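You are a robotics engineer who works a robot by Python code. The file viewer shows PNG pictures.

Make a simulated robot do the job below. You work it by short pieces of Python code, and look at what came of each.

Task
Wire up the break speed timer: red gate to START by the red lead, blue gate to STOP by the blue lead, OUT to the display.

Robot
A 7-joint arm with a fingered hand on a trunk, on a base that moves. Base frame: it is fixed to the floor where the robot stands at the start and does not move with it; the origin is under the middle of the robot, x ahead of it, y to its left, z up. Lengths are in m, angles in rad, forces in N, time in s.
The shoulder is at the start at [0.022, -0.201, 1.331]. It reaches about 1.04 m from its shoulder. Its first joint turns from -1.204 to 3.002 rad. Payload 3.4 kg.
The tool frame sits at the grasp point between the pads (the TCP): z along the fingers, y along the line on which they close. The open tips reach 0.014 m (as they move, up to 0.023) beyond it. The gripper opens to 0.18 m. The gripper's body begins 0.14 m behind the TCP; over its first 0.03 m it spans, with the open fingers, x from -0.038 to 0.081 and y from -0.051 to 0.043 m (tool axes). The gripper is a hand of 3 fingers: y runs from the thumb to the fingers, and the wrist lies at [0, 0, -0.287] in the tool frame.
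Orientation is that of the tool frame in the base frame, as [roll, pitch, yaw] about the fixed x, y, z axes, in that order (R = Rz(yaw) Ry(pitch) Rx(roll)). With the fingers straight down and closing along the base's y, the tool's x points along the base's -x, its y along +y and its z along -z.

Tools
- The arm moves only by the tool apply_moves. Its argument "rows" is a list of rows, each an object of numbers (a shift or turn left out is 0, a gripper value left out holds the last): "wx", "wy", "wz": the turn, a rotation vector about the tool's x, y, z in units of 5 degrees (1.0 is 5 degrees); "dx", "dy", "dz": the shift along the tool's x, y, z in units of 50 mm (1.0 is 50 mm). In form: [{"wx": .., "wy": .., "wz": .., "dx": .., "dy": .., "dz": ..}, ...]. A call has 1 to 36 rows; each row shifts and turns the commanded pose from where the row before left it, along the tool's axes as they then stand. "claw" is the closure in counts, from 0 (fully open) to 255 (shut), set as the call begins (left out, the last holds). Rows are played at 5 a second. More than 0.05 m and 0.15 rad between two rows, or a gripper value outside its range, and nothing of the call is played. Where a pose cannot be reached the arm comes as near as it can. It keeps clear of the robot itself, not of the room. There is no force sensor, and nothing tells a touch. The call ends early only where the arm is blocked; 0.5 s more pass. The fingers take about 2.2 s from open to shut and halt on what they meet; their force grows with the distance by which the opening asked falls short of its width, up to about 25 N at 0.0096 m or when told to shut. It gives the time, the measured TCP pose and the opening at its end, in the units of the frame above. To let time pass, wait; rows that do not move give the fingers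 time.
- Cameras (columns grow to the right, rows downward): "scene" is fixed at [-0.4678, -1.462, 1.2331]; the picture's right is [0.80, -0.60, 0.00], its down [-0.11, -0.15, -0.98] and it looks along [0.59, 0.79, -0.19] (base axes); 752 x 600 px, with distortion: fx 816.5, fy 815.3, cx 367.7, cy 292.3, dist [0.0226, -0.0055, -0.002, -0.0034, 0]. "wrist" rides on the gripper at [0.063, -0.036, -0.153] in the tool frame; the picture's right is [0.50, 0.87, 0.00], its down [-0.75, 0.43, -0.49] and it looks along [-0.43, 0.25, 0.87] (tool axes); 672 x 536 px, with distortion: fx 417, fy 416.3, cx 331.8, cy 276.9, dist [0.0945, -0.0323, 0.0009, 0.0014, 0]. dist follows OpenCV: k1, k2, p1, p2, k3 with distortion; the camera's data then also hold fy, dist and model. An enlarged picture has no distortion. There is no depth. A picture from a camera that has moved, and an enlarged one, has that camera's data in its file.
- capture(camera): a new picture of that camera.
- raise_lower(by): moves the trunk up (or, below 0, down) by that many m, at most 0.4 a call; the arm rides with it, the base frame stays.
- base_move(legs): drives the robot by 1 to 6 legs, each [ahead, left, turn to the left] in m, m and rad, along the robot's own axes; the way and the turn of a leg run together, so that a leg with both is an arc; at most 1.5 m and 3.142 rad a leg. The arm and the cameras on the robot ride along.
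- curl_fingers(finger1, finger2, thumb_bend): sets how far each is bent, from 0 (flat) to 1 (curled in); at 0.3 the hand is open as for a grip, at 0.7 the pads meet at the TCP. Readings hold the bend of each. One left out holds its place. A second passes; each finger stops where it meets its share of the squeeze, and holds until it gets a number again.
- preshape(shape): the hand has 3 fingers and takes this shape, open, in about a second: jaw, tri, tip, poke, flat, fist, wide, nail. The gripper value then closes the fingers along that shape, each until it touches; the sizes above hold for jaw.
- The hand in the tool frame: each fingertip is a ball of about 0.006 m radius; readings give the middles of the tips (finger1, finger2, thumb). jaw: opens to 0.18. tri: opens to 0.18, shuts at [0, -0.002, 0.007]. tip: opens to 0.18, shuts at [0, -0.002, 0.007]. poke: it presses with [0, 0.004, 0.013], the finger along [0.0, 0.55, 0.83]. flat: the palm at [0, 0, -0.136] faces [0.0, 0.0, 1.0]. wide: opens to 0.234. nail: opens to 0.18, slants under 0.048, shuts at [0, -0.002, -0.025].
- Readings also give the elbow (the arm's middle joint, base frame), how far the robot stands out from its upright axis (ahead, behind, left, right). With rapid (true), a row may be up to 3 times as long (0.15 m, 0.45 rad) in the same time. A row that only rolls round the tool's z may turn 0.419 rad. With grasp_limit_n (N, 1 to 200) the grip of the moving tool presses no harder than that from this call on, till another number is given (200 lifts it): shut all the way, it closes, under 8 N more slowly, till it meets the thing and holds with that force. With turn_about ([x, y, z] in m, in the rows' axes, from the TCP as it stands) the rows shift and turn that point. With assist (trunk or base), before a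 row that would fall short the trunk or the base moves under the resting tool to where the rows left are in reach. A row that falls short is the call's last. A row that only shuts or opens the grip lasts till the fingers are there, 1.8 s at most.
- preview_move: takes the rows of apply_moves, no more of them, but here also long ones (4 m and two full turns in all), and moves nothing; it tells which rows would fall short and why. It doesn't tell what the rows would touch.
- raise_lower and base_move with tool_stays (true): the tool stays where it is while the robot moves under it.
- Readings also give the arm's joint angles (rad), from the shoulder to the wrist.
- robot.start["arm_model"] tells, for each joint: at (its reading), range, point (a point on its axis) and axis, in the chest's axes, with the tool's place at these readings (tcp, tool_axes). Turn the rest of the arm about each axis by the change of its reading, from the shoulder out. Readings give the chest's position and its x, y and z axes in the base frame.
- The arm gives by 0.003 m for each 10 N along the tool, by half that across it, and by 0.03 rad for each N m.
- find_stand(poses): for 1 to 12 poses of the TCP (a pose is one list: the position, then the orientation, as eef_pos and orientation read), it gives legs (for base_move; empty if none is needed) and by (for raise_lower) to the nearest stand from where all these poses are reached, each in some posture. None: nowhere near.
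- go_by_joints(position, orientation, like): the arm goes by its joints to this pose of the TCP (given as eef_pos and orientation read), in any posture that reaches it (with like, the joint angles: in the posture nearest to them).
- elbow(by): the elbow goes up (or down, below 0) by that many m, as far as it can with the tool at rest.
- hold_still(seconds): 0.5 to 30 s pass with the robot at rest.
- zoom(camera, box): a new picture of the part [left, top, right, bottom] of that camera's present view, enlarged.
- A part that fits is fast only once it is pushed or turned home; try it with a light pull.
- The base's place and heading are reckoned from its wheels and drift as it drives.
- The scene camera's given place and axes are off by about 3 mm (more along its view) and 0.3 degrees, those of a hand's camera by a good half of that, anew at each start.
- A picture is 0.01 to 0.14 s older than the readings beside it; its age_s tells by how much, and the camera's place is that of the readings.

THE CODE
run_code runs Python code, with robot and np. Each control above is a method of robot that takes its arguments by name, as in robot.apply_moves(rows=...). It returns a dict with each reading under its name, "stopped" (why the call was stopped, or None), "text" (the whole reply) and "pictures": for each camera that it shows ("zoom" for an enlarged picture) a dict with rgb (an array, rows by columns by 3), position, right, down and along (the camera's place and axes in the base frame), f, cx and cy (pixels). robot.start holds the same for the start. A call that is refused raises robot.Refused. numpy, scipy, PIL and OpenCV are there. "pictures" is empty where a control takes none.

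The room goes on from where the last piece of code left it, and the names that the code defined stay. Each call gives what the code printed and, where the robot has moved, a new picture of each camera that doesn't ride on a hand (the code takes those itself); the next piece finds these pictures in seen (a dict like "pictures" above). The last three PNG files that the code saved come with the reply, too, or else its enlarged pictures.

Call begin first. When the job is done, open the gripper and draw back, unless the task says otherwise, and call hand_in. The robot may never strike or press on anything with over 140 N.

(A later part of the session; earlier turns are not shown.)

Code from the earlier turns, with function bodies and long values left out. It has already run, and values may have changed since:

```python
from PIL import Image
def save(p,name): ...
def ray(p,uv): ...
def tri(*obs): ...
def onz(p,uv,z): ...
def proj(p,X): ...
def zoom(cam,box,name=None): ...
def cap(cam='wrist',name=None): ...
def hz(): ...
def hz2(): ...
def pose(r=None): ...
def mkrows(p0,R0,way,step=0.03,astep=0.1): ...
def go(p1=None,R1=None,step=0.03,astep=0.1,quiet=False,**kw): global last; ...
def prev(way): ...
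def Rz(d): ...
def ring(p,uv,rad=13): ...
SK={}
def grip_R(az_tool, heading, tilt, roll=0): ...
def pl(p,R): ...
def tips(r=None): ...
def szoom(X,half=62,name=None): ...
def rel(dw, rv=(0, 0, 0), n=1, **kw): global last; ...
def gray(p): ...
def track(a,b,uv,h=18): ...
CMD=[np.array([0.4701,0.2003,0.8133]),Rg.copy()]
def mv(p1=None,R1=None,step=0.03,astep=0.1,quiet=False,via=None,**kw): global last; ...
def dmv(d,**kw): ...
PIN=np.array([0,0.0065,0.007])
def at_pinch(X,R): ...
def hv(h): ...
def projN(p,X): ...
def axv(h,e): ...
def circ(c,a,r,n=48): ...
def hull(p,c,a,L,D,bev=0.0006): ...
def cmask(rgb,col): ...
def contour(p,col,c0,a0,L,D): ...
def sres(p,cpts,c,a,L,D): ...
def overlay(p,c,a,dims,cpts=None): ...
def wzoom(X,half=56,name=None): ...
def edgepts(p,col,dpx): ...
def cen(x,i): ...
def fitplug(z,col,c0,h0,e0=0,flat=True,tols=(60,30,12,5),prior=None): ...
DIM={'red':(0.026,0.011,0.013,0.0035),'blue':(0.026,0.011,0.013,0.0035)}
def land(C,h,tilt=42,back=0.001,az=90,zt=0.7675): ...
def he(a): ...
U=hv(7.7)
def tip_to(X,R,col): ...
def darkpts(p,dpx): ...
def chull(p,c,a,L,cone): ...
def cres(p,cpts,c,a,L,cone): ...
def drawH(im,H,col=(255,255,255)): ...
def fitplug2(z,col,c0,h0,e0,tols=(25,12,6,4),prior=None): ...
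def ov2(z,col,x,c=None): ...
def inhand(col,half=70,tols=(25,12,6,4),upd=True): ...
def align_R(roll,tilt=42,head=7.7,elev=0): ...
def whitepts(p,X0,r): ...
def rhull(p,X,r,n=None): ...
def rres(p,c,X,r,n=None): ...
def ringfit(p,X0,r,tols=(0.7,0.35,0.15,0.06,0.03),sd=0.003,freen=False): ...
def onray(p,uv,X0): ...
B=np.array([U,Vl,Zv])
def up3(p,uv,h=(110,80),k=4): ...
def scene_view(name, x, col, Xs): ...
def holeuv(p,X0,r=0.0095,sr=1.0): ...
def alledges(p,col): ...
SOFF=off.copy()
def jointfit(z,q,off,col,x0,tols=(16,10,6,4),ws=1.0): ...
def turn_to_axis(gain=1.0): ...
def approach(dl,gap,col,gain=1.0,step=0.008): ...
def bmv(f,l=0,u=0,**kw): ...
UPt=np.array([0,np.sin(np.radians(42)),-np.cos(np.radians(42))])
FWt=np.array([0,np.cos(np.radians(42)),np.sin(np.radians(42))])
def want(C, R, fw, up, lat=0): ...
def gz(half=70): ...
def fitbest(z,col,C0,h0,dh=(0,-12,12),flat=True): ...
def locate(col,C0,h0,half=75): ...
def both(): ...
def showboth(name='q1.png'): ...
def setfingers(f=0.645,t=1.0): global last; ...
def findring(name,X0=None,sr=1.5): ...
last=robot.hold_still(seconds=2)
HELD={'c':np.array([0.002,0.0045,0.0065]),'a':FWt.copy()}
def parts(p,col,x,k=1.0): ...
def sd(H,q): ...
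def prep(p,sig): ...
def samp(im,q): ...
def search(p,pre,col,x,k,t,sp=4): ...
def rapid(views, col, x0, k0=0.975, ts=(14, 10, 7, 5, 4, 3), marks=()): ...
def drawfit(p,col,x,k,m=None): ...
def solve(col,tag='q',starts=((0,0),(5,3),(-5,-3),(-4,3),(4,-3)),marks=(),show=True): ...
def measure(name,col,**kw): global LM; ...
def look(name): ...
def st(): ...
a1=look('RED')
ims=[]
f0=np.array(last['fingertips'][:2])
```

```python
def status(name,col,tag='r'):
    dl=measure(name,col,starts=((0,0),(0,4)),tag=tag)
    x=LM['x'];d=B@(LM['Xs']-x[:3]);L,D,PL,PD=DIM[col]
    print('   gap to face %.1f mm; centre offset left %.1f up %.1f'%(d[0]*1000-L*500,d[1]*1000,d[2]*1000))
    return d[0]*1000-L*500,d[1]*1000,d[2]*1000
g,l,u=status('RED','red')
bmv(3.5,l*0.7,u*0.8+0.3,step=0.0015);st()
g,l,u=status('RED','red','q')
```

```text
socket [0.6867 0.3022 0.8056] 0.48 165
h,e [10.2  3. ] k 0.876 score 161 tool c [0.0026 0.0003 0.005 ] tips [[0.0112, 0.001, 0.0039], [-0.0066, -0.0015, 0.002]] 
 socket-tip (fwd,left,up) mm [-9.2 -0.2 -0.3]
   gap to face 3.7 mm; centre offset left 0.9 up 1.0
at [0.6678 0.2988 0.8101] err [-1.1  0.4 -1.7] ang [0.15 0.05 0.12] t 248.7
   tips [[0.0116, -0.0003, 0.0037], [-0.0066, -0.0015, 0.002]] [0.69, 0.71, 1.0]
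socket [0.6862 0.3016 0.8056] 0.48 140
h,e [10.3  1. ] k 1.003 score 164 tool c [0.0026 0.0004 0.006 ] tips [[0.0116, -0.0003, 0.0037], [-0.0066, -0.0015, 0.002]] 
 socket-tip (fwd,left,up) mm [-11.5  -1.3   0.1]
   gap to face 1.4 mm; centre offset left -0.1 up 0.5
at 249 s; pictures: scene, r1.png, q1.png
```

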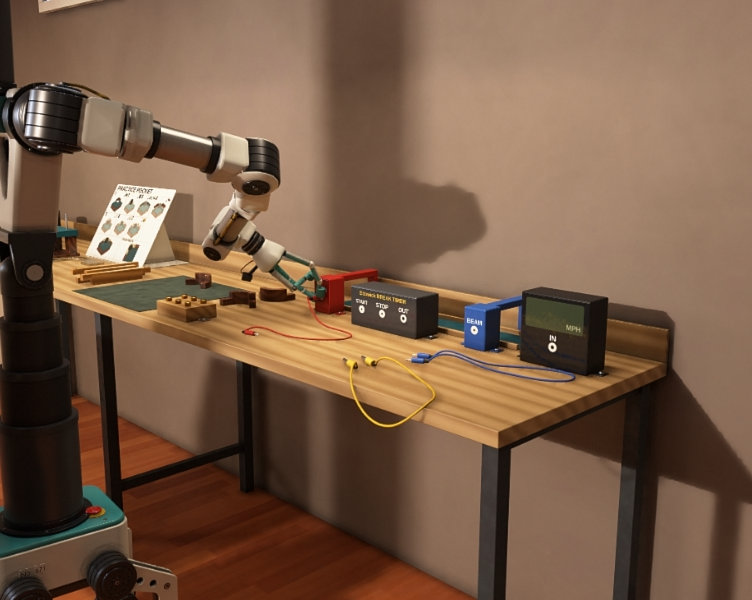

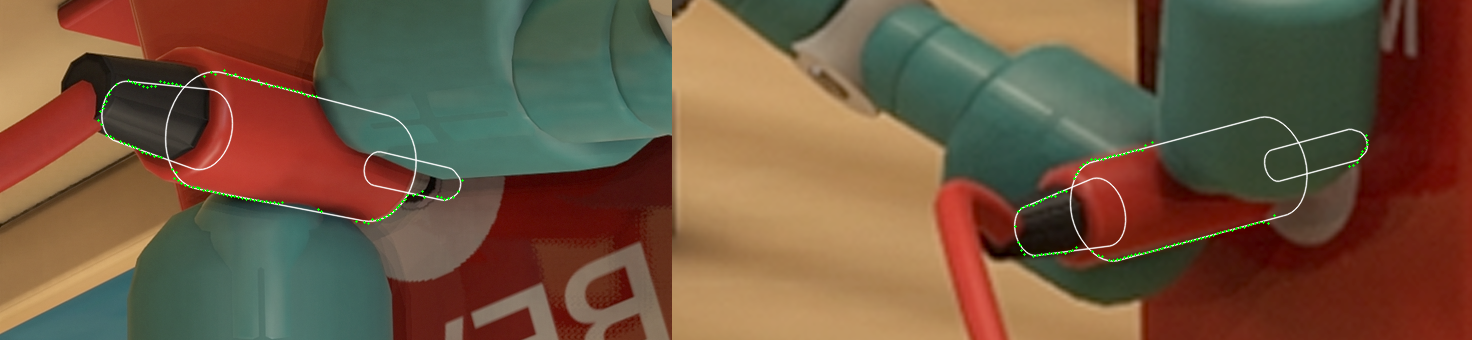

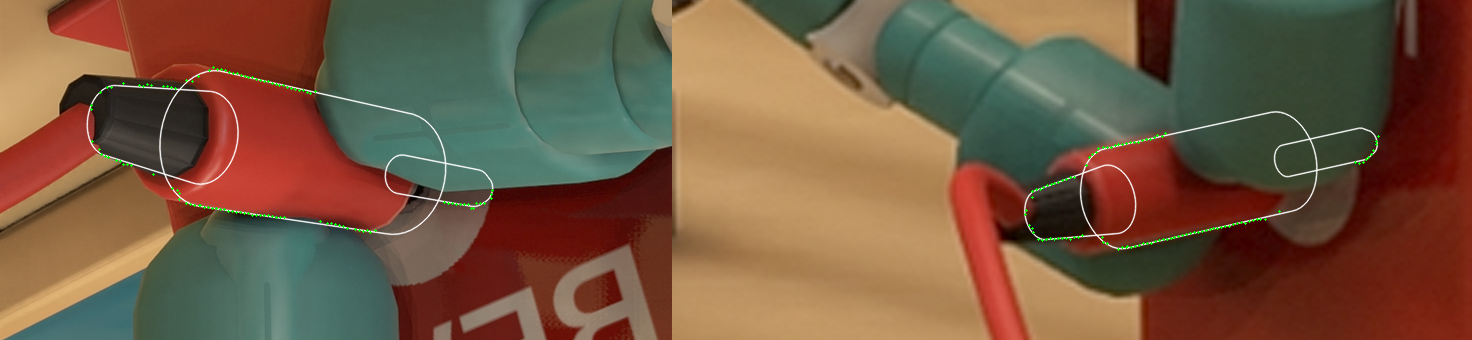

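```python
NOPIN=[False]
_search=search
def search(p,pre,col,x,k,t,sp=4):
    o=_search(p,pre,col,x,k,t,sp)
    if NOPIN[0]: o[2]=(np.zeros((0,2)),np.zeros(0))
    return o
def solve(col,tag='q',starts=((0,0,0),(5,3,0),(-5,-3,0),(0,0,-3),(0,0,3)),marks=(),show=True,ts=(14,10,7,5,4,3)):
    z,q,off,Xs,x0=LM['z'],LM['q'],LM['off'],LM['Xs'],LM['x0'];p,R=LM['pose']
    views=[(z,np.zeros(3),True,1.0,1.2),(q,off,False,0.7,1.5)];best=None
    for dh,de,da in starts:
        x,sc,M=rapid(views,col,x0+np.r_[axv(x0[3],x0[4])*da/1000,dh,de],marks=marks,k0=0.99,ts=ts)
        sc-=abs(x[5]-0.99)*300
        if best is None or sc>best[1]: best=(x,sc,M)
    x,sc,M=best
    a=axv(x[3],x[4]);HELD['c']=R.T@(x[:3]-p);HELD['a']=R.T@a
    L,D,PL,PD=DIM[col];tip=x[:3]+a*(L/2+PL);dl=B@(Xs-tip)
    print('h,e',np.round(x[3:5],1),'k',round(x[5],3),'score',int(sc),'tool c',HELD['c'],'tips',last['fingertips'][:2],'\n socket-tip (fwd,left,up) mm',np.round(dl*1000,1))
    LM.update(x=x,dl=dl,tip=tip)
    if show:
        i1=drawfit(z,col,x[:5],x[5],M[0])[100:440];i2=drawfit(q,col,np.r_[x[:3]+off,x[3:5]],1,M[1])[150:490,:800]
        Image.fromarray(np.hstack([i1,i2])).save(tag+'1.png')
    return dl
def status(name,col,tag='r',starts=((0,0,0),(0,0,-2),(0,0,-4),(0,0,2))):
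    NOPIN[0]=True
    dl=measure(name,col,starts=starts,tag=tag);NOPIN[0]=False
    x=LM['x'];d=B@(LM['Xs']-x[:3]);L,D,PL,PD=DIM[col]
    print('   gap to face %.1f mm; centre offset left %.1f up %.1f'%(d[0]*1000-L*500,d[1]*1000,d[2]*1000))
    return d[0]*1000-L*500,d[1]*1000,d[2]*1000
HELD['c']=HELD['c']-HELD['a']*0.004
bmv(3.5,0,0.3,step=0.0015);st()
g,l,u=status('RED','red','q')
```

```text
at [0.6724 0.2996 0.8107] err [-0.   0.7 -1.4] ang [ 0.32  0.09 -0.05] t 249.6
   tips [[0.0116, -0.0003, 0.0037], [-0.0066, -0.0015, 0.002]] [0.7, 0.71, 1.0]
socket [0.6863 0.302  0.8061] 0.38 99
h,e [7.7 1.1] k 1.001 score 213 tool c [ 0.0031 -0.0062  0.0007] tips [[0.0116, -0.0003, 0.0037], [-0.0066, -0.0015, 0.002]] 
 socket-tip (fwd,left,up) mm [-7.6  0.3  0.3]
   gap to face 5.4 mm; centre offset left 0.3 up 0.8
at 250 s; pictures: scene, q1.png
```

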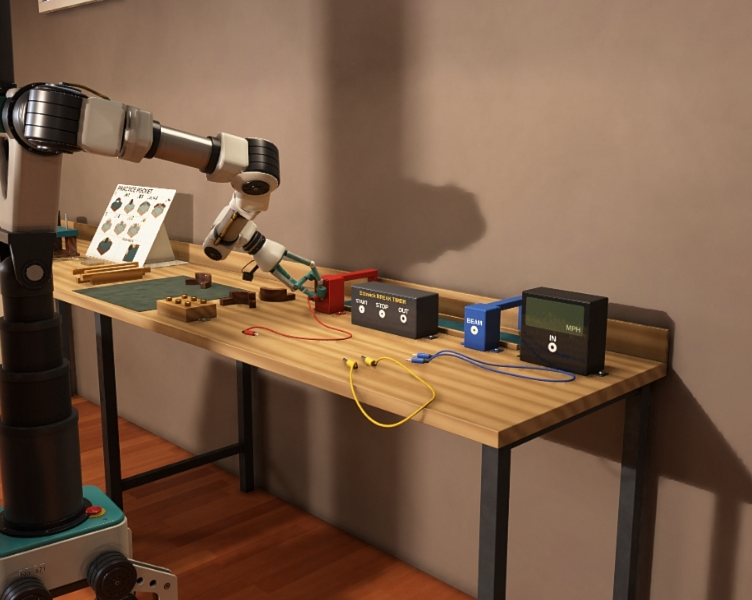

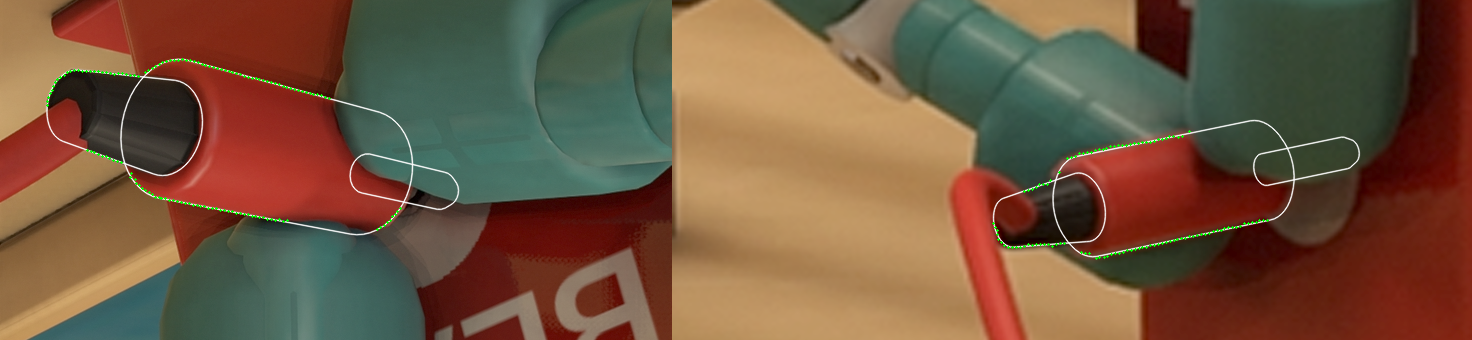

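```python
bmv(-2,0,0)
last=robot.curl_fingers(finger1=0.64,finger2=0.64);st()
a1=look('RED')
p,R=pose();Cp=LM['Xs']-U*(0.013+g/1000)
tgt=Cp-U*(0.013+0.0075)
Tn=tgt-R@np.array([0.0,0.004,0.0055]);print(B@(Tn-p)*1000)
dmv(Tn-p,step=0.005)
a2=look('RED');print(B@(tips()[:2]-LM['Xs']).T*1000)
Image.fromarray(np.vstack([a1,a2])).save('q1.png')
```

```text
at [0.6725 0.2996 0.8109] err [ 2.1  1.  -1.2] ang [ 0.32  0.09 -0.05] t 250.0
   tips [[0.015, 0.0077, 0.0069], [-0.0141, 0.0079, 0.0052]] [0.65, 0.66, 1.0]
[-27.2089   2.4953  -2.3294]
at [0.6443 0.2965 0.8085] err [ 1.2 -0.9 -1.3] ang [ 0.22 -0.03  0.06] t 253.1
[[-31.0284 -29.2806]
 [ 16.5788 -14.2968]
 [ -4.5278  12.1018]]
at 253 s; pictures: scene, q1.png
```

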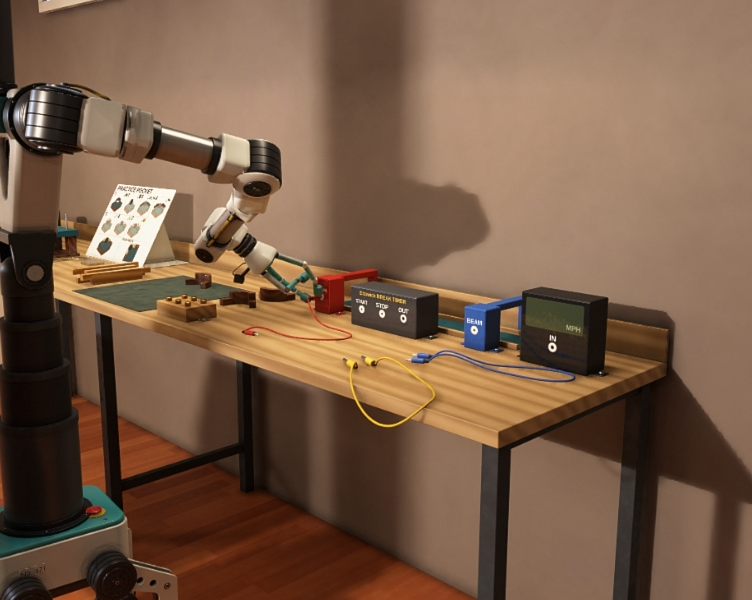

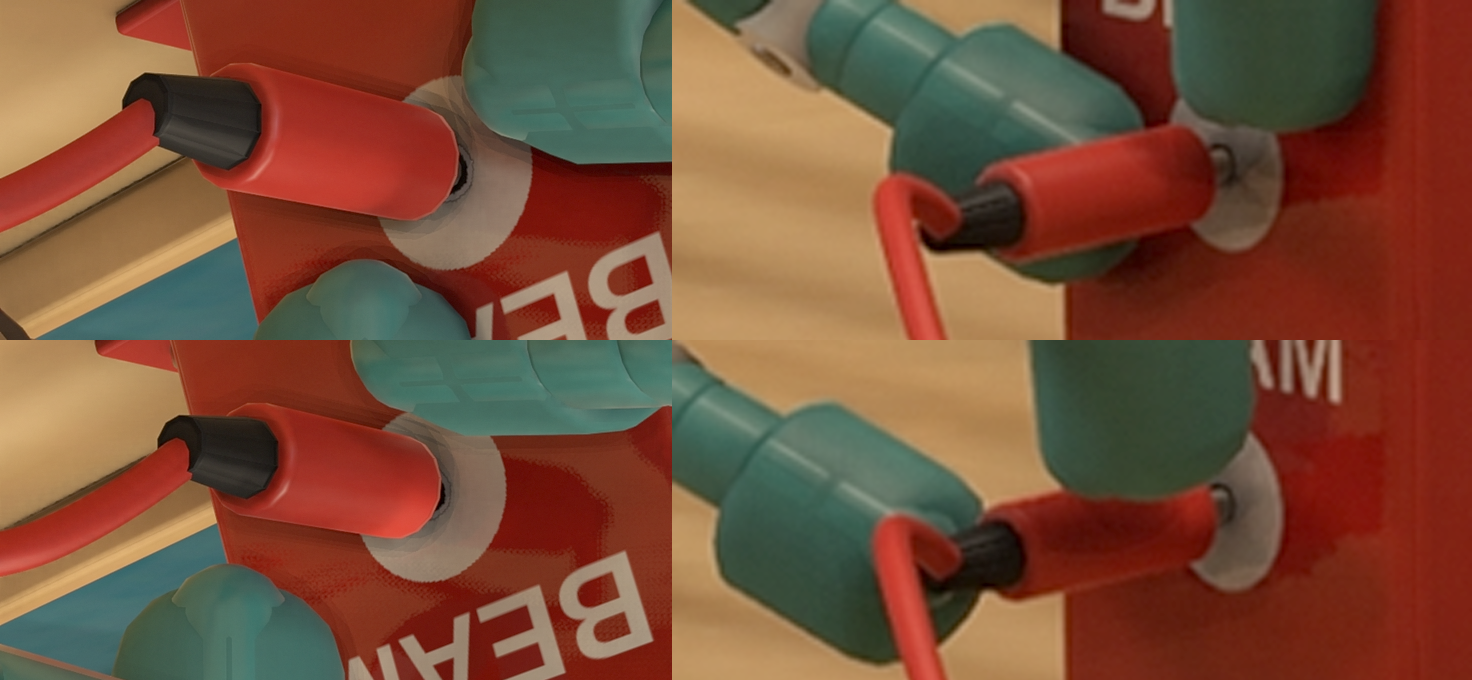

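```python
bmv(-2,0,-0.3)
last=robot.apply_moves(rows=[{}],grasp_limit_n=15)
last=robot.curl_fingers(finger1=0.75,finger2=0.75);st()
def tb(): print('   balls',np.round((B@(tips()[:2]-LM['Xs']).T*1000).T,1).tolist())
tb();ims=[look('RED')]
for i in range(3):
    bmv(3.5,0,0.2,step=0.0018);st();tb();ims.append(look('RED'))
Image.fromarray(np.vstack(ims)).resize((1100,1016)).save('q1.png')
```

```text
at [0.6432 0.2957 0.8085] err [ 2.  -1.5 -1. ] ang [ 0.22 -0.03  0.06] t 253.5
   tips [[0.0065, 0.0024, 0.0037], [-0.0076, 0.0032, 0.0041]] [0.7, 0.7, 1.0]
   balls [[-38.9, 6.7, -1.5], [-37.2, -5.4, 5.7]]
at [0.6442 0.2965 0.8097] err [-0.4 -1.1 -0. ] ang [ 0.18 -0.09 -0.02] t 255.6
   tips [[0.0032, -0.0013, 0.0016], [-0.0048, -0.0001, 0.0018]] [0.72, 0.71, 1.0]
   balls [[-42.5, 2.0, 0.3], [-41.0, -4.6, 4.8]]
at [0.6468 0.2977 0.81  ] err [-1.3 -0.4  0.1] ang [ 0.07 -0.12  0.09] t 256.4
   tips [[0.0041, -0.0017, 0.0012], [-0.0054, -0.0016, 0.0003]] [0.72, 0.71, 1.0]
   balls [[-40.4, 3.6, 0.2], [-40.4, -4.3, 5.5]]
at [0.6483 0.3    0.8116] err [-3.3  1.4  1.5] ang [0.16 0.   0.03] t 257.1
   tips [[0.0043, -0.0037, 0.0005], [-0.0052, -0.0049, 0.001]] [0.72, 0.72, 1.0]
   balls [[-40.5, 5.3, 1.0], [-40.5, -3.5, 4.7]]
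at 257 s; pictures: scene, q1.png
```

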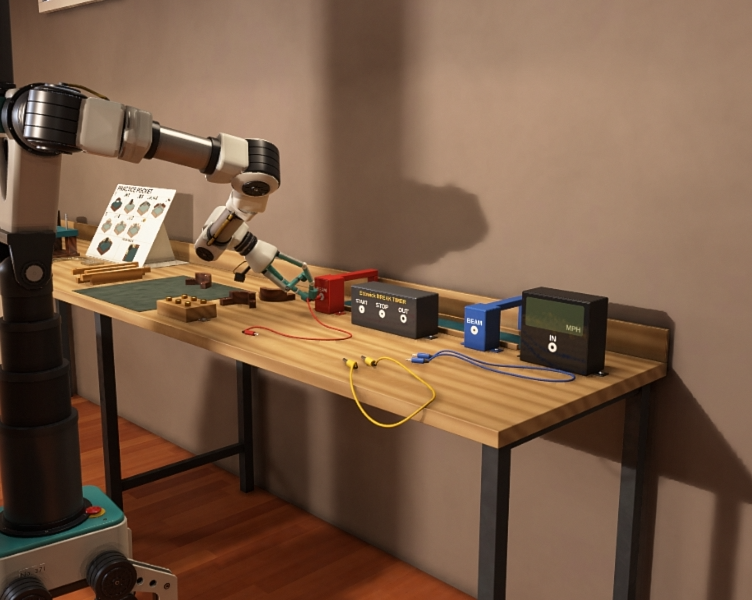

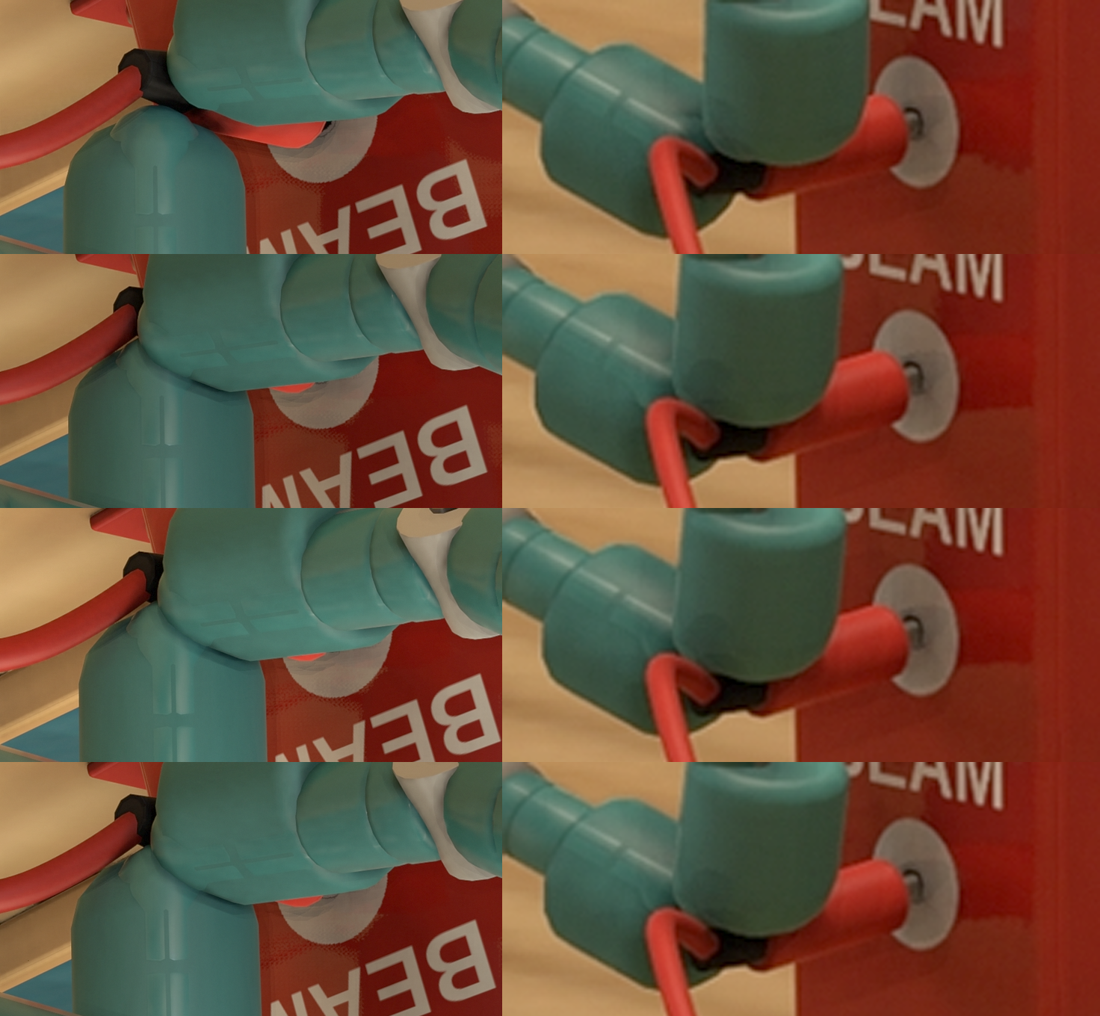

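```python
ims=[]
for d in [(0,0.8,1.2),(0,0.8,1.2),(0,0.8,1.2)]:
    bmv(*d);st();tb();ims.append(look('RED'))
Image.fromarray(np.vstack(ims)).resize((1100,762)).save('q1.png')
```

```text
at [0.6491 0.3003 0.8113] err [-2.4  0.9 -0. ] ang [0.07 0.14 0.01] t 257.6
   tips [[0.0037, -0.0046, -0.0002], [-0.0053, -0.0052, 0.0003]] [0.72, 0.72, 1.0]
   balls [[-40.8, 4.9, 1.0], [-40.4, -3.3, 4.8]]
at [0.6498 0.3018 0.8118] err [-1.5  1.6 -0.7] ang [0.21 0.02 0.09] t 258.3
   tips [[0.0013, 0.0, 0.0008], [-0.0071, -0.007, 0.0003]] [0.72, 0.72, 1.0]
   balls [[-35.7, 5.6, 4.6], [-40.7, -4.1, 5.1]]
at [0.6509 0.3016 0.8137] err [-0.3  0.7 -0. ] ang [0.21 0.02 0.09] t 259.0
   tips [[0.0003, -0.0001, 0.001], [-0.0057, -0.0074, 0.0]] [0.72, 0.72, 1.0]
   balls [[-34.5, 4.3, 6.8], [-40.2, -3.3, 6.3]]
at 259 s; pictures: scene, q1.png
```

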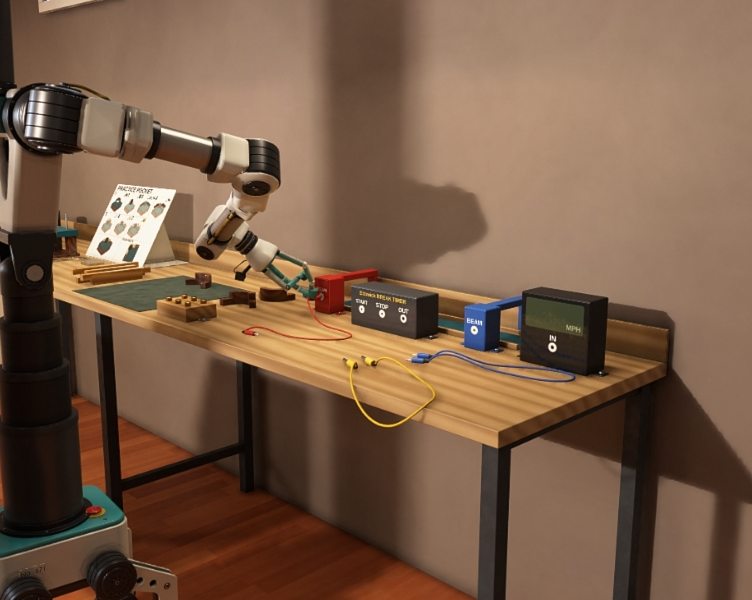

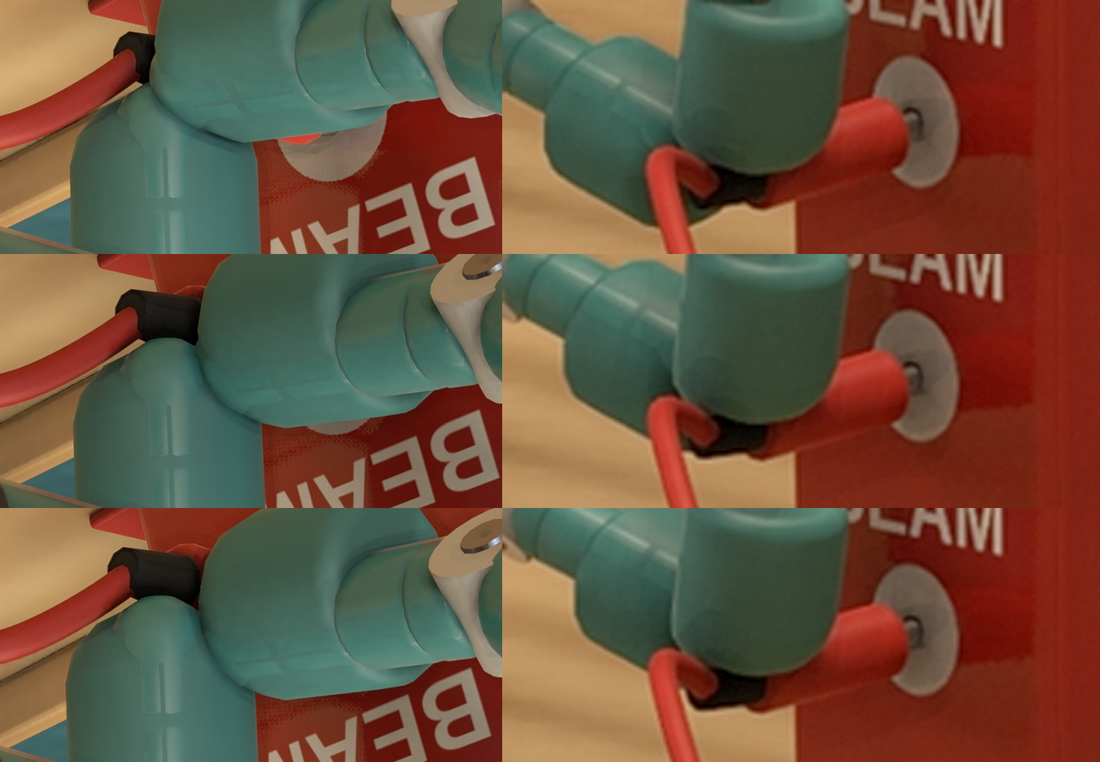

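```python
bmv(-6,0,0,step=0.003)
last=robot.apply_moves(rows=[{}],grasp_limit_n=25)
last=robot.curl_fingers(finger1=0.64,finger2=0.64);st()
p,R=pose();Cp=SK['RED']-U*(0.013+0.0054);HELD['c']=R.T@(Cp-p);HELD['a']=R.T@U
g,l,u=status('RED','red','r',starts=((0,0,0),(0,0,-2),(0,0,2)))
Cp=LM['x'][:3].copy()
Tn=Cp-U*0.001-R@(PIN+np.array([0.0008,0.0005,-0.0002]));print(B@(Tn-p)*1000)
dmv(Tn-p,step=0.005)
g,l,u=status('RED','red','q',starts=((0,0,0),)) if False else (g,l,u)
p,R=pose();HELD['c']=R.T@(Cp-p)
g,l,u=status('RED','red','q',starts=((0,0,0),(0,0,-2),(0,0,2)))
ct=HELD['c']-PIN;print('lat',ct[0],'fw',ct@FWt,'up',ct@UPt)
```

```text
at [0.6477 0.3015 0.8137] err [ 2.4  1.4 -0. ] ang [ 0.23 -0.08  0.03] t 260.0
   tips [[0.0171, 0.01, 0.0061], [-0.0174, 0.011, 0.0065]] [0.64, 0.64, 1.0]
socket [0.6871 0.302  0.8061] 0.32 301
h,e [15.6 -0.9] k 1.0 score 115 tool c [-0.0023  0.0086  0.0204] tips [[0.0171, 0.01, 0.0061], [-0.0174, 0.011, 0.0065]] 
 socket-tip (fwd,left,up) mm [-6.9 -2.5  0.6]
   gap to face 5.9 mm; centre offset left 1.1 up 0.1
[ 9.4374 -6.6296 -6.5502]
at [0.6578 0.2957 0.8071] err [ 2.3  0.9 -0.1] ang [ 0.23 -0.08  0.03] t 262.4
ring not seen 1.6602900612335816 247
socket [0.6866 0.3017 0.8076] 1.66 247
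h,e [12.3 -0.3] k 0.975 score 128 tool c [0.0022 0.0073 0.0056] tips [[0.0171, 0.01, 0.0061], [-0.0174, 0.011, 0.0065]] 
 socket-tip (fwd,left,up) mm [-5.6 -2.7  1.3]
   gap to face 7.3 mm; centre offset left -0.6 up 1.2
lat 0.002212178488412004 fw -0.00030688427220983713 up 0.0015490749727598892
at 262 s; pictures: scene, r1.png, q1.png
```

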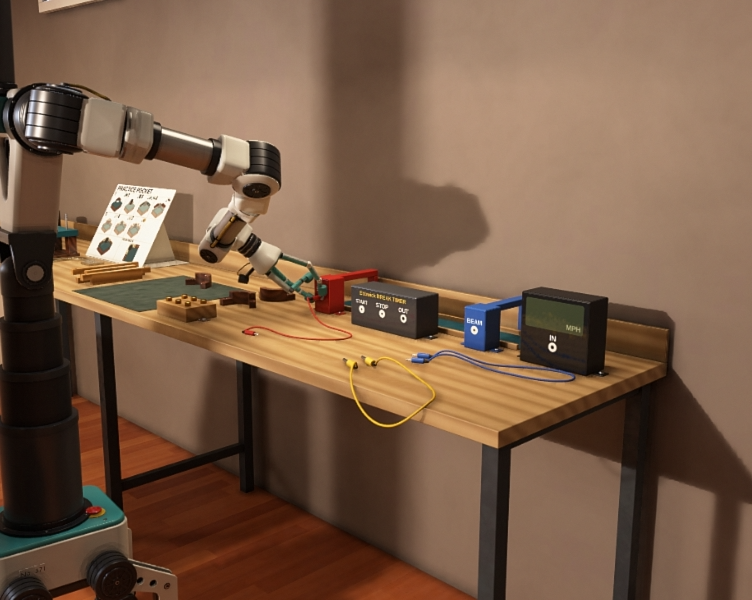

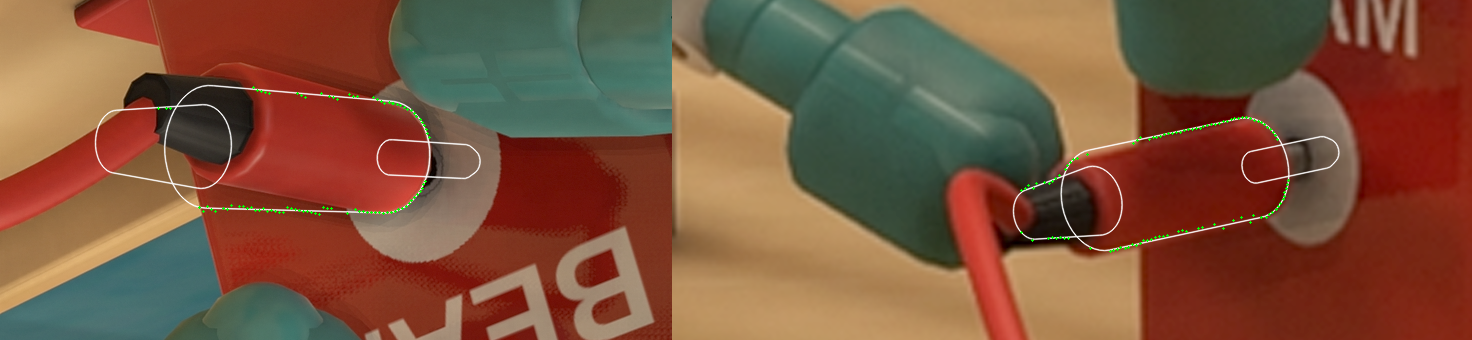

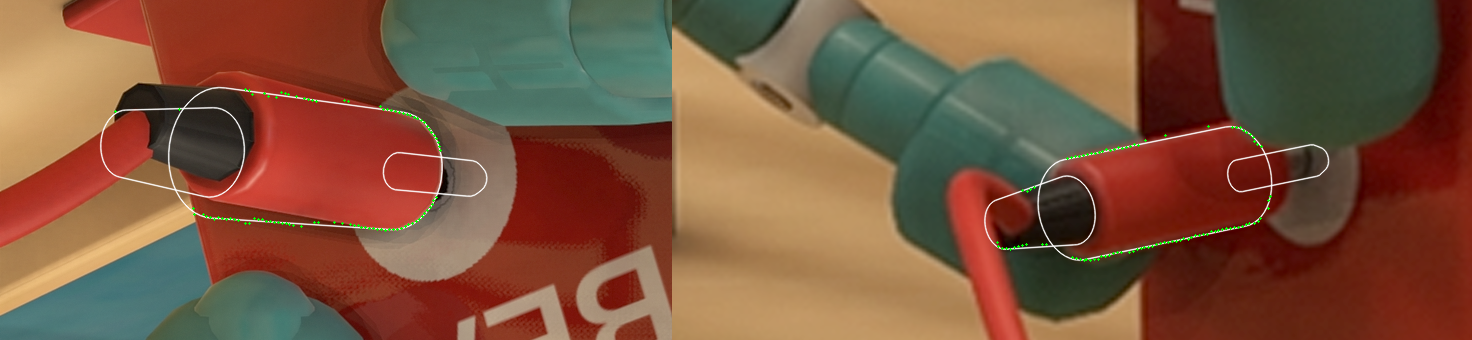

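```python
SK['RED']=np.array([0.687,0.302,0.806]);Cp=SK['RED']-U*0.0186
p,R=pose();ct=R.T@(Cp-p)-PIN;print('lat',ct[0],'fw',ct@FWt,'up',ct@UPt)
corr=R@(np.array([ct[0]-0.0012,0,0])+UPt*(ct@UPt-0.0005)+FWt*(ct@FWt-0.001));print(corr)
if np.linalg.norm(corr)>0.0008: dmv(corr)
LM['Xs']=SK['RED'].copy()
last=robot.curl_fingers(finger1=0.75,finger2=0.75);st();tb();ims=[look('RED')]
RU=CMD[1]@UPt;print(B@RU)
for i in range(3):
    dmv(U*0.0035+RU*0.0008,step=0.002);st();tb();ims.append(look('RED'))
Image.fromarray(np.vstack(ims)).resize((1100,1016)).save('q1.png')
```

```text
lat 0.00193643324001651 fw 0.0017939467390074924 up 0.0010136959362214521
[0.0006 0.001  0.0001]
at [0.6588 0.2952 0.805 ] err [ 2.7 -0.7 -2.2] ang [ 0.23 -0.08  0.03] t 263.1
   tips [[0.0093, 0.003, 0.0038], [-0.0091, 0.0035, 0.0044]] [0.7, 0.7, 1.0]
   balls [[-22.4, 7.3, -5.6], [-20.6, -8.7, 3.4]]
[-0.0017  0.5     0.866 ]
at [0.6612 0.2987 0.8083] err [1.6 2.  0.4] ang [ 0.13 -0.15  0.06] t 264.8
   tips [[0.0088, 0.0012, 0.0034], [-0.0081, 0.0018, 0.0032]] [0.7, 0.7, 1.0]
   balls [[-23.3, 7.1, -3.7], [-22.1, -7.2, 5.2]]
at [0.6634 0.2967 0.8077] err [ 0.4 -0.9 -0.9] ang [ 0.28 -0.02  0.01] t 265.6
   tips [[0.0093, 0.0003, 0.0035], [-0.0086, 0.0003, 0.0036]] [0.7, 0.7, 1.0]
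   balls [[-22.1, 4.9, -5.1], [-21.0, -10.6, 3.7]]
at [0.6662 0.2974 0.8085] err [-0.2 -1.1 -0.8] ang [ 0.26  0.08 -0.05] t 266.3
   tips [[0.0086, -0.0018, 0.0017], [-0.0091, -0.0023, 0.0012]] [0.71, 0.71, 1.0]
   balls [[-21.9, 4.5, -3.9], [-21.6, -10.9, 4.9]]
at 266 s; pictures: scene, q1.png
```

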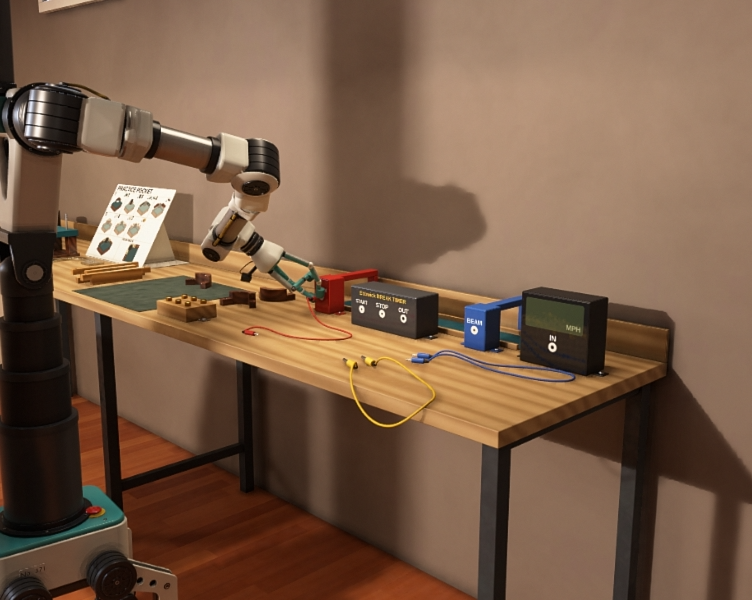

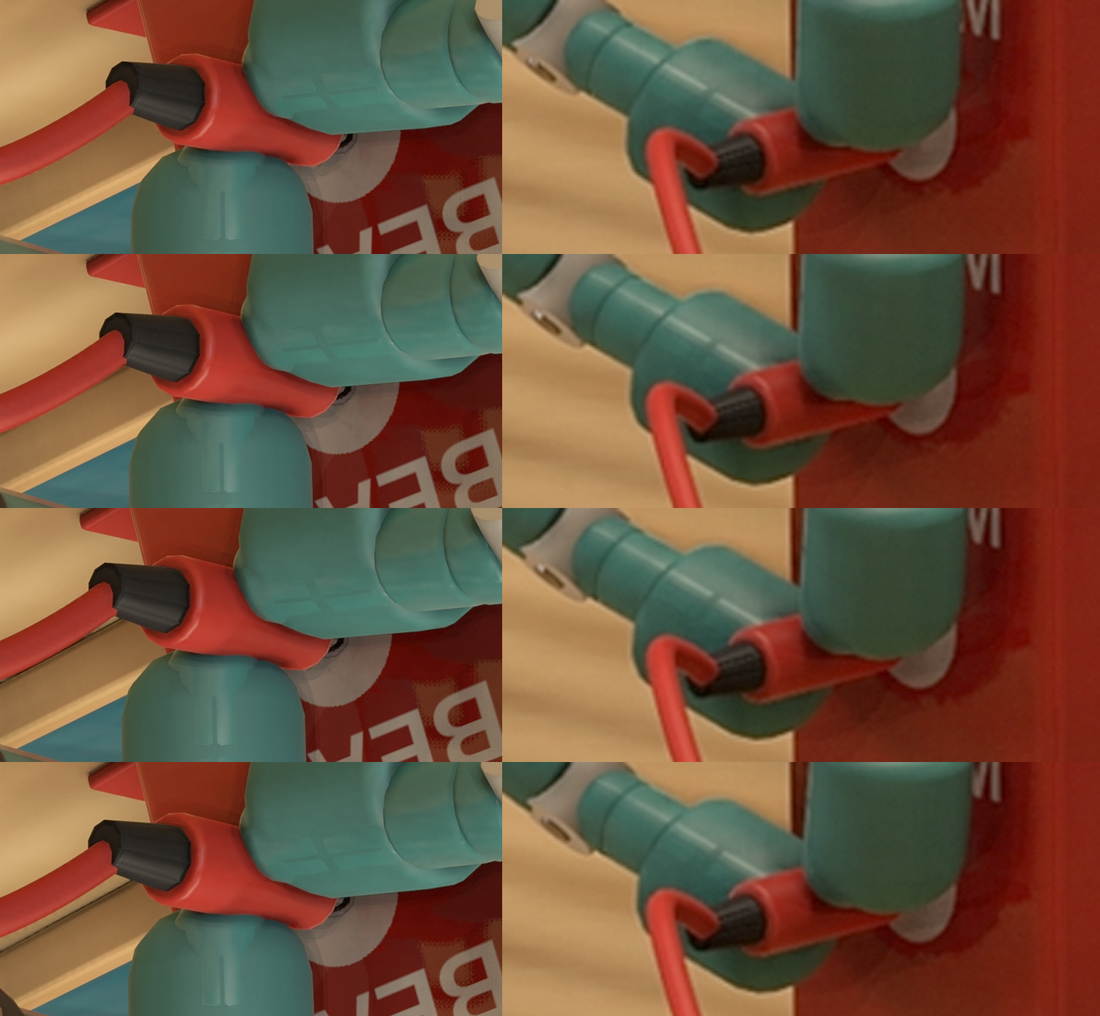

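```python
ims=[]
for i in range(3):
    dmv(U*0.0035+RU*0.0007,step=0.002);st();tb();ims.append(look('RED'))
Image.fromarray(np.vstack(ims)).resize((1100,762)).save('q1.png')
```

```text
at [0.6683 0.2991 0.8093] err [-1.5 -0.2 -0.6] ang [ 0.12  0.2  -0.02] t 267.0
   tips [[0.0089, -0.0041, 0.0022], [-0.0089, -0.0038, 0.0021]] [0.71, 0.71, 1.0]
   balls [[-21.0, 5.1, -4.9], [-19.8, -10.2, 4.2]]
at [0.6694 0.3    0.8102] err [-3.8 -0.1 -0.3] ang [ 0.1   0.3  -0.14] t 267.8
   tips [[0.0094, -0.0063, 0.0004], [-0.0095, -0.0053, 0.0011]] [0.71, 0.71, 1.0]
   balls [[-22.7, 6.1, -4.2], [-20.4, -10.2, 5.2]]
at [0.6715 0.3021 0.8107] err [-5.1  1.2 -0.4] ang [ 0.05  0.24 -0.11] t 268.5
   tips [[0.0082, -0.0066, 0.0014], [-0.0095, -0.0074, 0.0]] [0.71, 0.71, 1.0]
   balls [[-19.8, 6.4, -4.0], [-20.3, -8.8, 5.3]]
at 269 s; pictures: scene, q1.png
```

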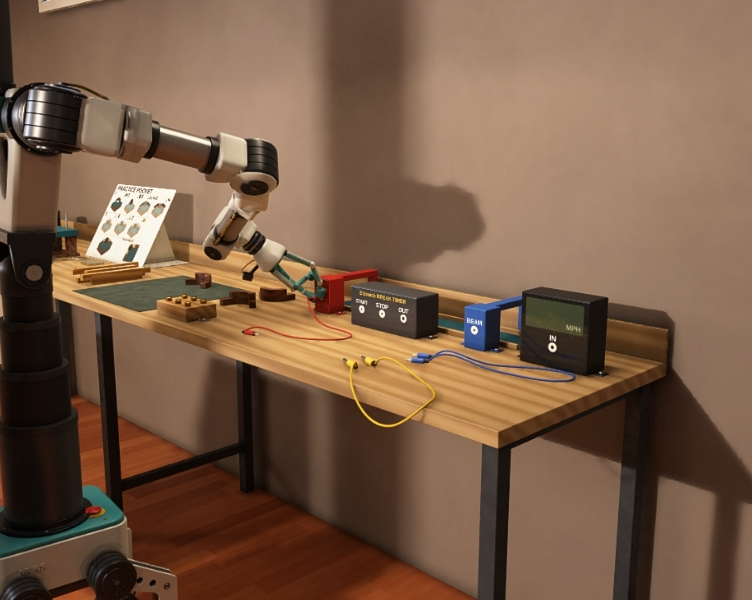

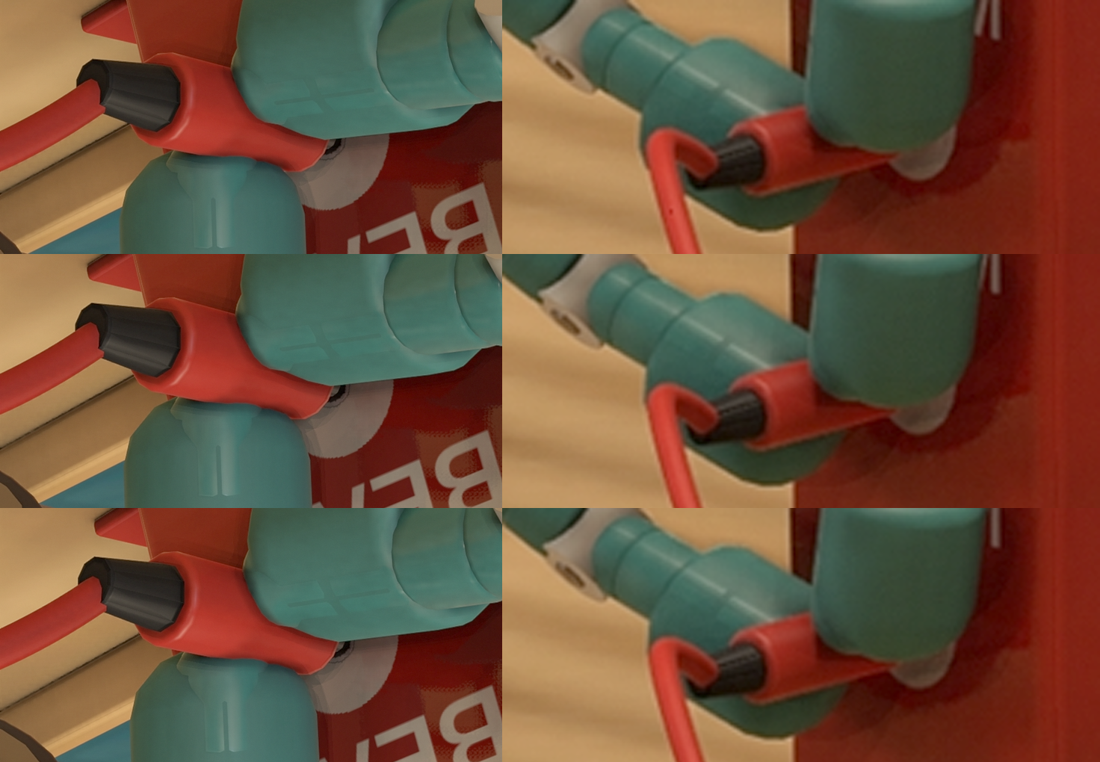

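```python
def plugpos(name,col,back):
    s=szoom(SK[name]-U*0.02+SOFF);q=up3(s,proj(s,SK[name]+SOFF-U*0.02),h=(100,43));return q
dmv(-U*0.021-RU*0.0045,step=0.004);st();tb()
ims=[look('RED')]
for i in range(3):
    dmv(-U*0.003-RU*0.0007,step=0.002);st();tb();ims.append(look('RED'))
Image.fromarray(np.vstack(ims)).resize((1100,1016)).save('q1.png')
```

```text
at [0.6612 0.2959 0.808 ] err [5.1 0.  0.8] ang [ 0.21 -0.24  0.01] t 270.1
   tips [[0.0095, 0.002, 0.0035], [-0.0095, 0.0018, 0.0033]] [0.7, 0.7, 1.0]
   balls [[-23.1, 5.2, -3.9], [-22.3, -11.3, 5.6]]
at [0.659  0.296  0.8073] err [5.8 0.9 0.7] ang [ 0.21 -0.24  0.01] t 270.8
   tips [[0.0102, 0.004, 0.0046], [-0.0083, 0.0041, 0.0036]] [0.69, 0.7, 1.0]
   balls [[-23.1, 6.6, -4.5], [-22.7, -9.1, 5.4]]
at [0.6571 0.2952 0.8065] err [6.8 0.8 0.5] ang [ 0.24 -0.39  0.15] t 271.7
   tips [[0.0089, 0.0069, 0.0045], [-0.0075, 0.0045, 0.0041]] [0.69, 0.69, 1.0]
   balls [[-22.9, 6.0, -3.0], [-24.0, -8.9, 4.1]]
at [0.6546 0.2934 0.8072] err [ 7.2 -0.2  1.8] ang [ 0.35 -0.36  0.15] t 272.4
   tips [[0.009, 0.0069, 0.0048], [-0.0079, 0.0064, 0.0041]] [0.68, 0.69, 1.0]
   balls [[-25.4, 4.6, -2.5], [-25.3, -10.0, 6.0]]
at 272 s; pictures: scene, q1.png
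```

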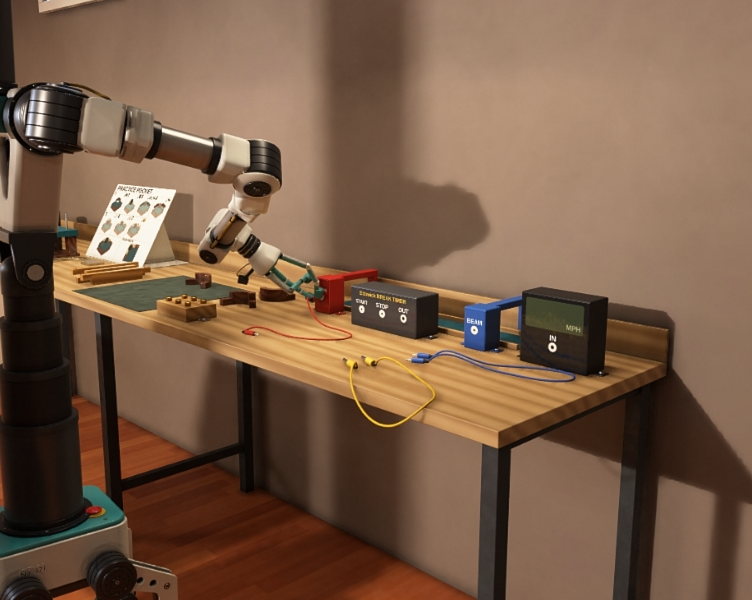

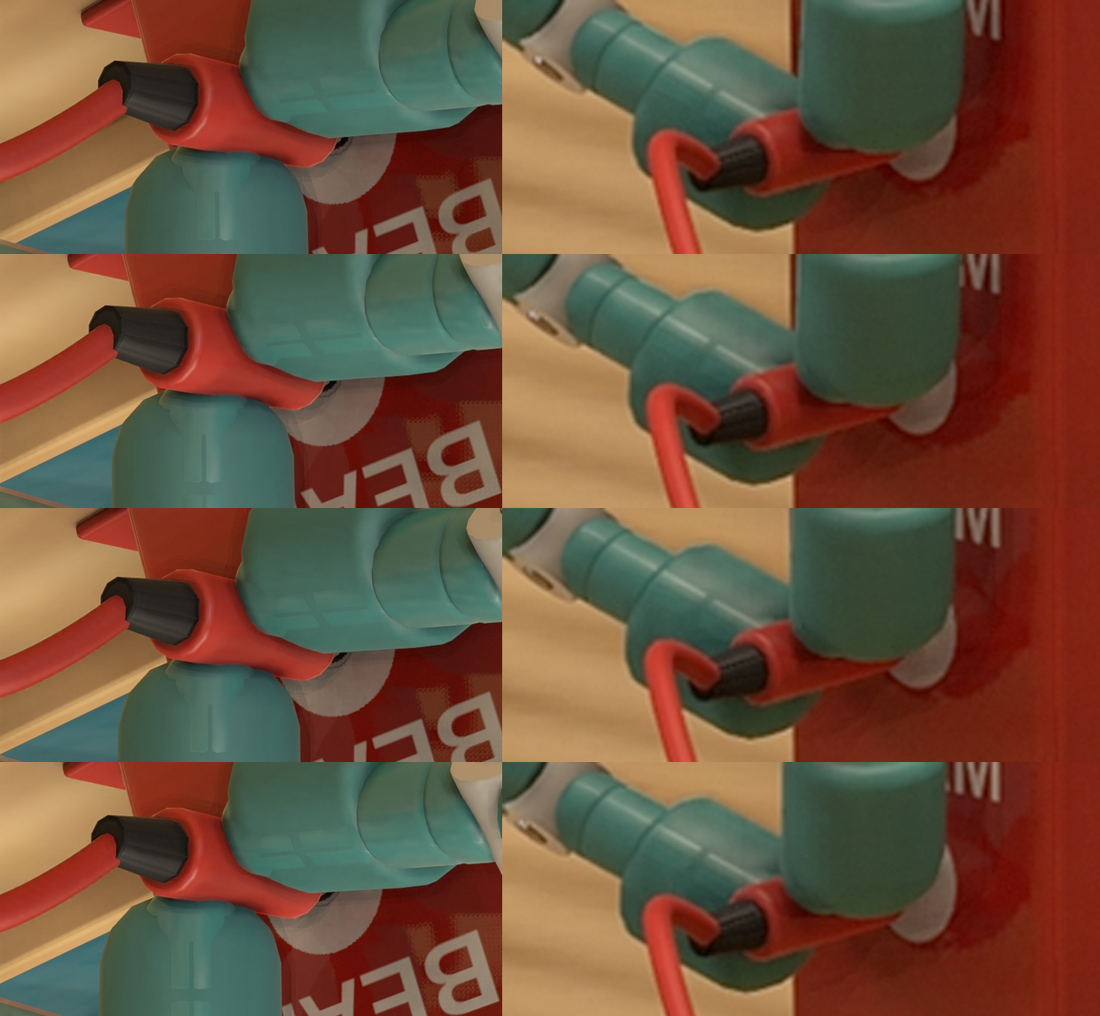

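```python
dmv(U*0.008+RU*0.002,step=0.004)
last=robot.curl_fingers(finger1=0.635,finger2=0.635);st()
dmv(-U*0.012+RU*0.03,step=0.008)
dmv(-U*0.04+[0,0,0.03],step=0.015)
a=look('RED');Image.fromarray(a).save('q1.png')
zoom('scene',[205,270,385,385],'q2.png');
```

```text
at [0.6588 0.2952 0.8066] err [ 3.6 -0.5 -0.5] ang [ 0.26 -0.23  0.12] t 273.6
   tips [[0.0203, 0.011, 0.0068], [-0.02, 0.0113, 0.0073]] [0.63, 0.63, 1.0]
at [0.6436 0.3083 0.8308] err [ 2.4 -0.6 -2.3] ang [ 0.11 -0.06 -0.11] t 276.5
at [0.6051 0.3035 0.8627] err [ 3.5 -0.1 -0.4] ang [ 0.11 -0.06  0.01] t 277.7
at 278 s; pictures: scene, q1.png, q2.png
```

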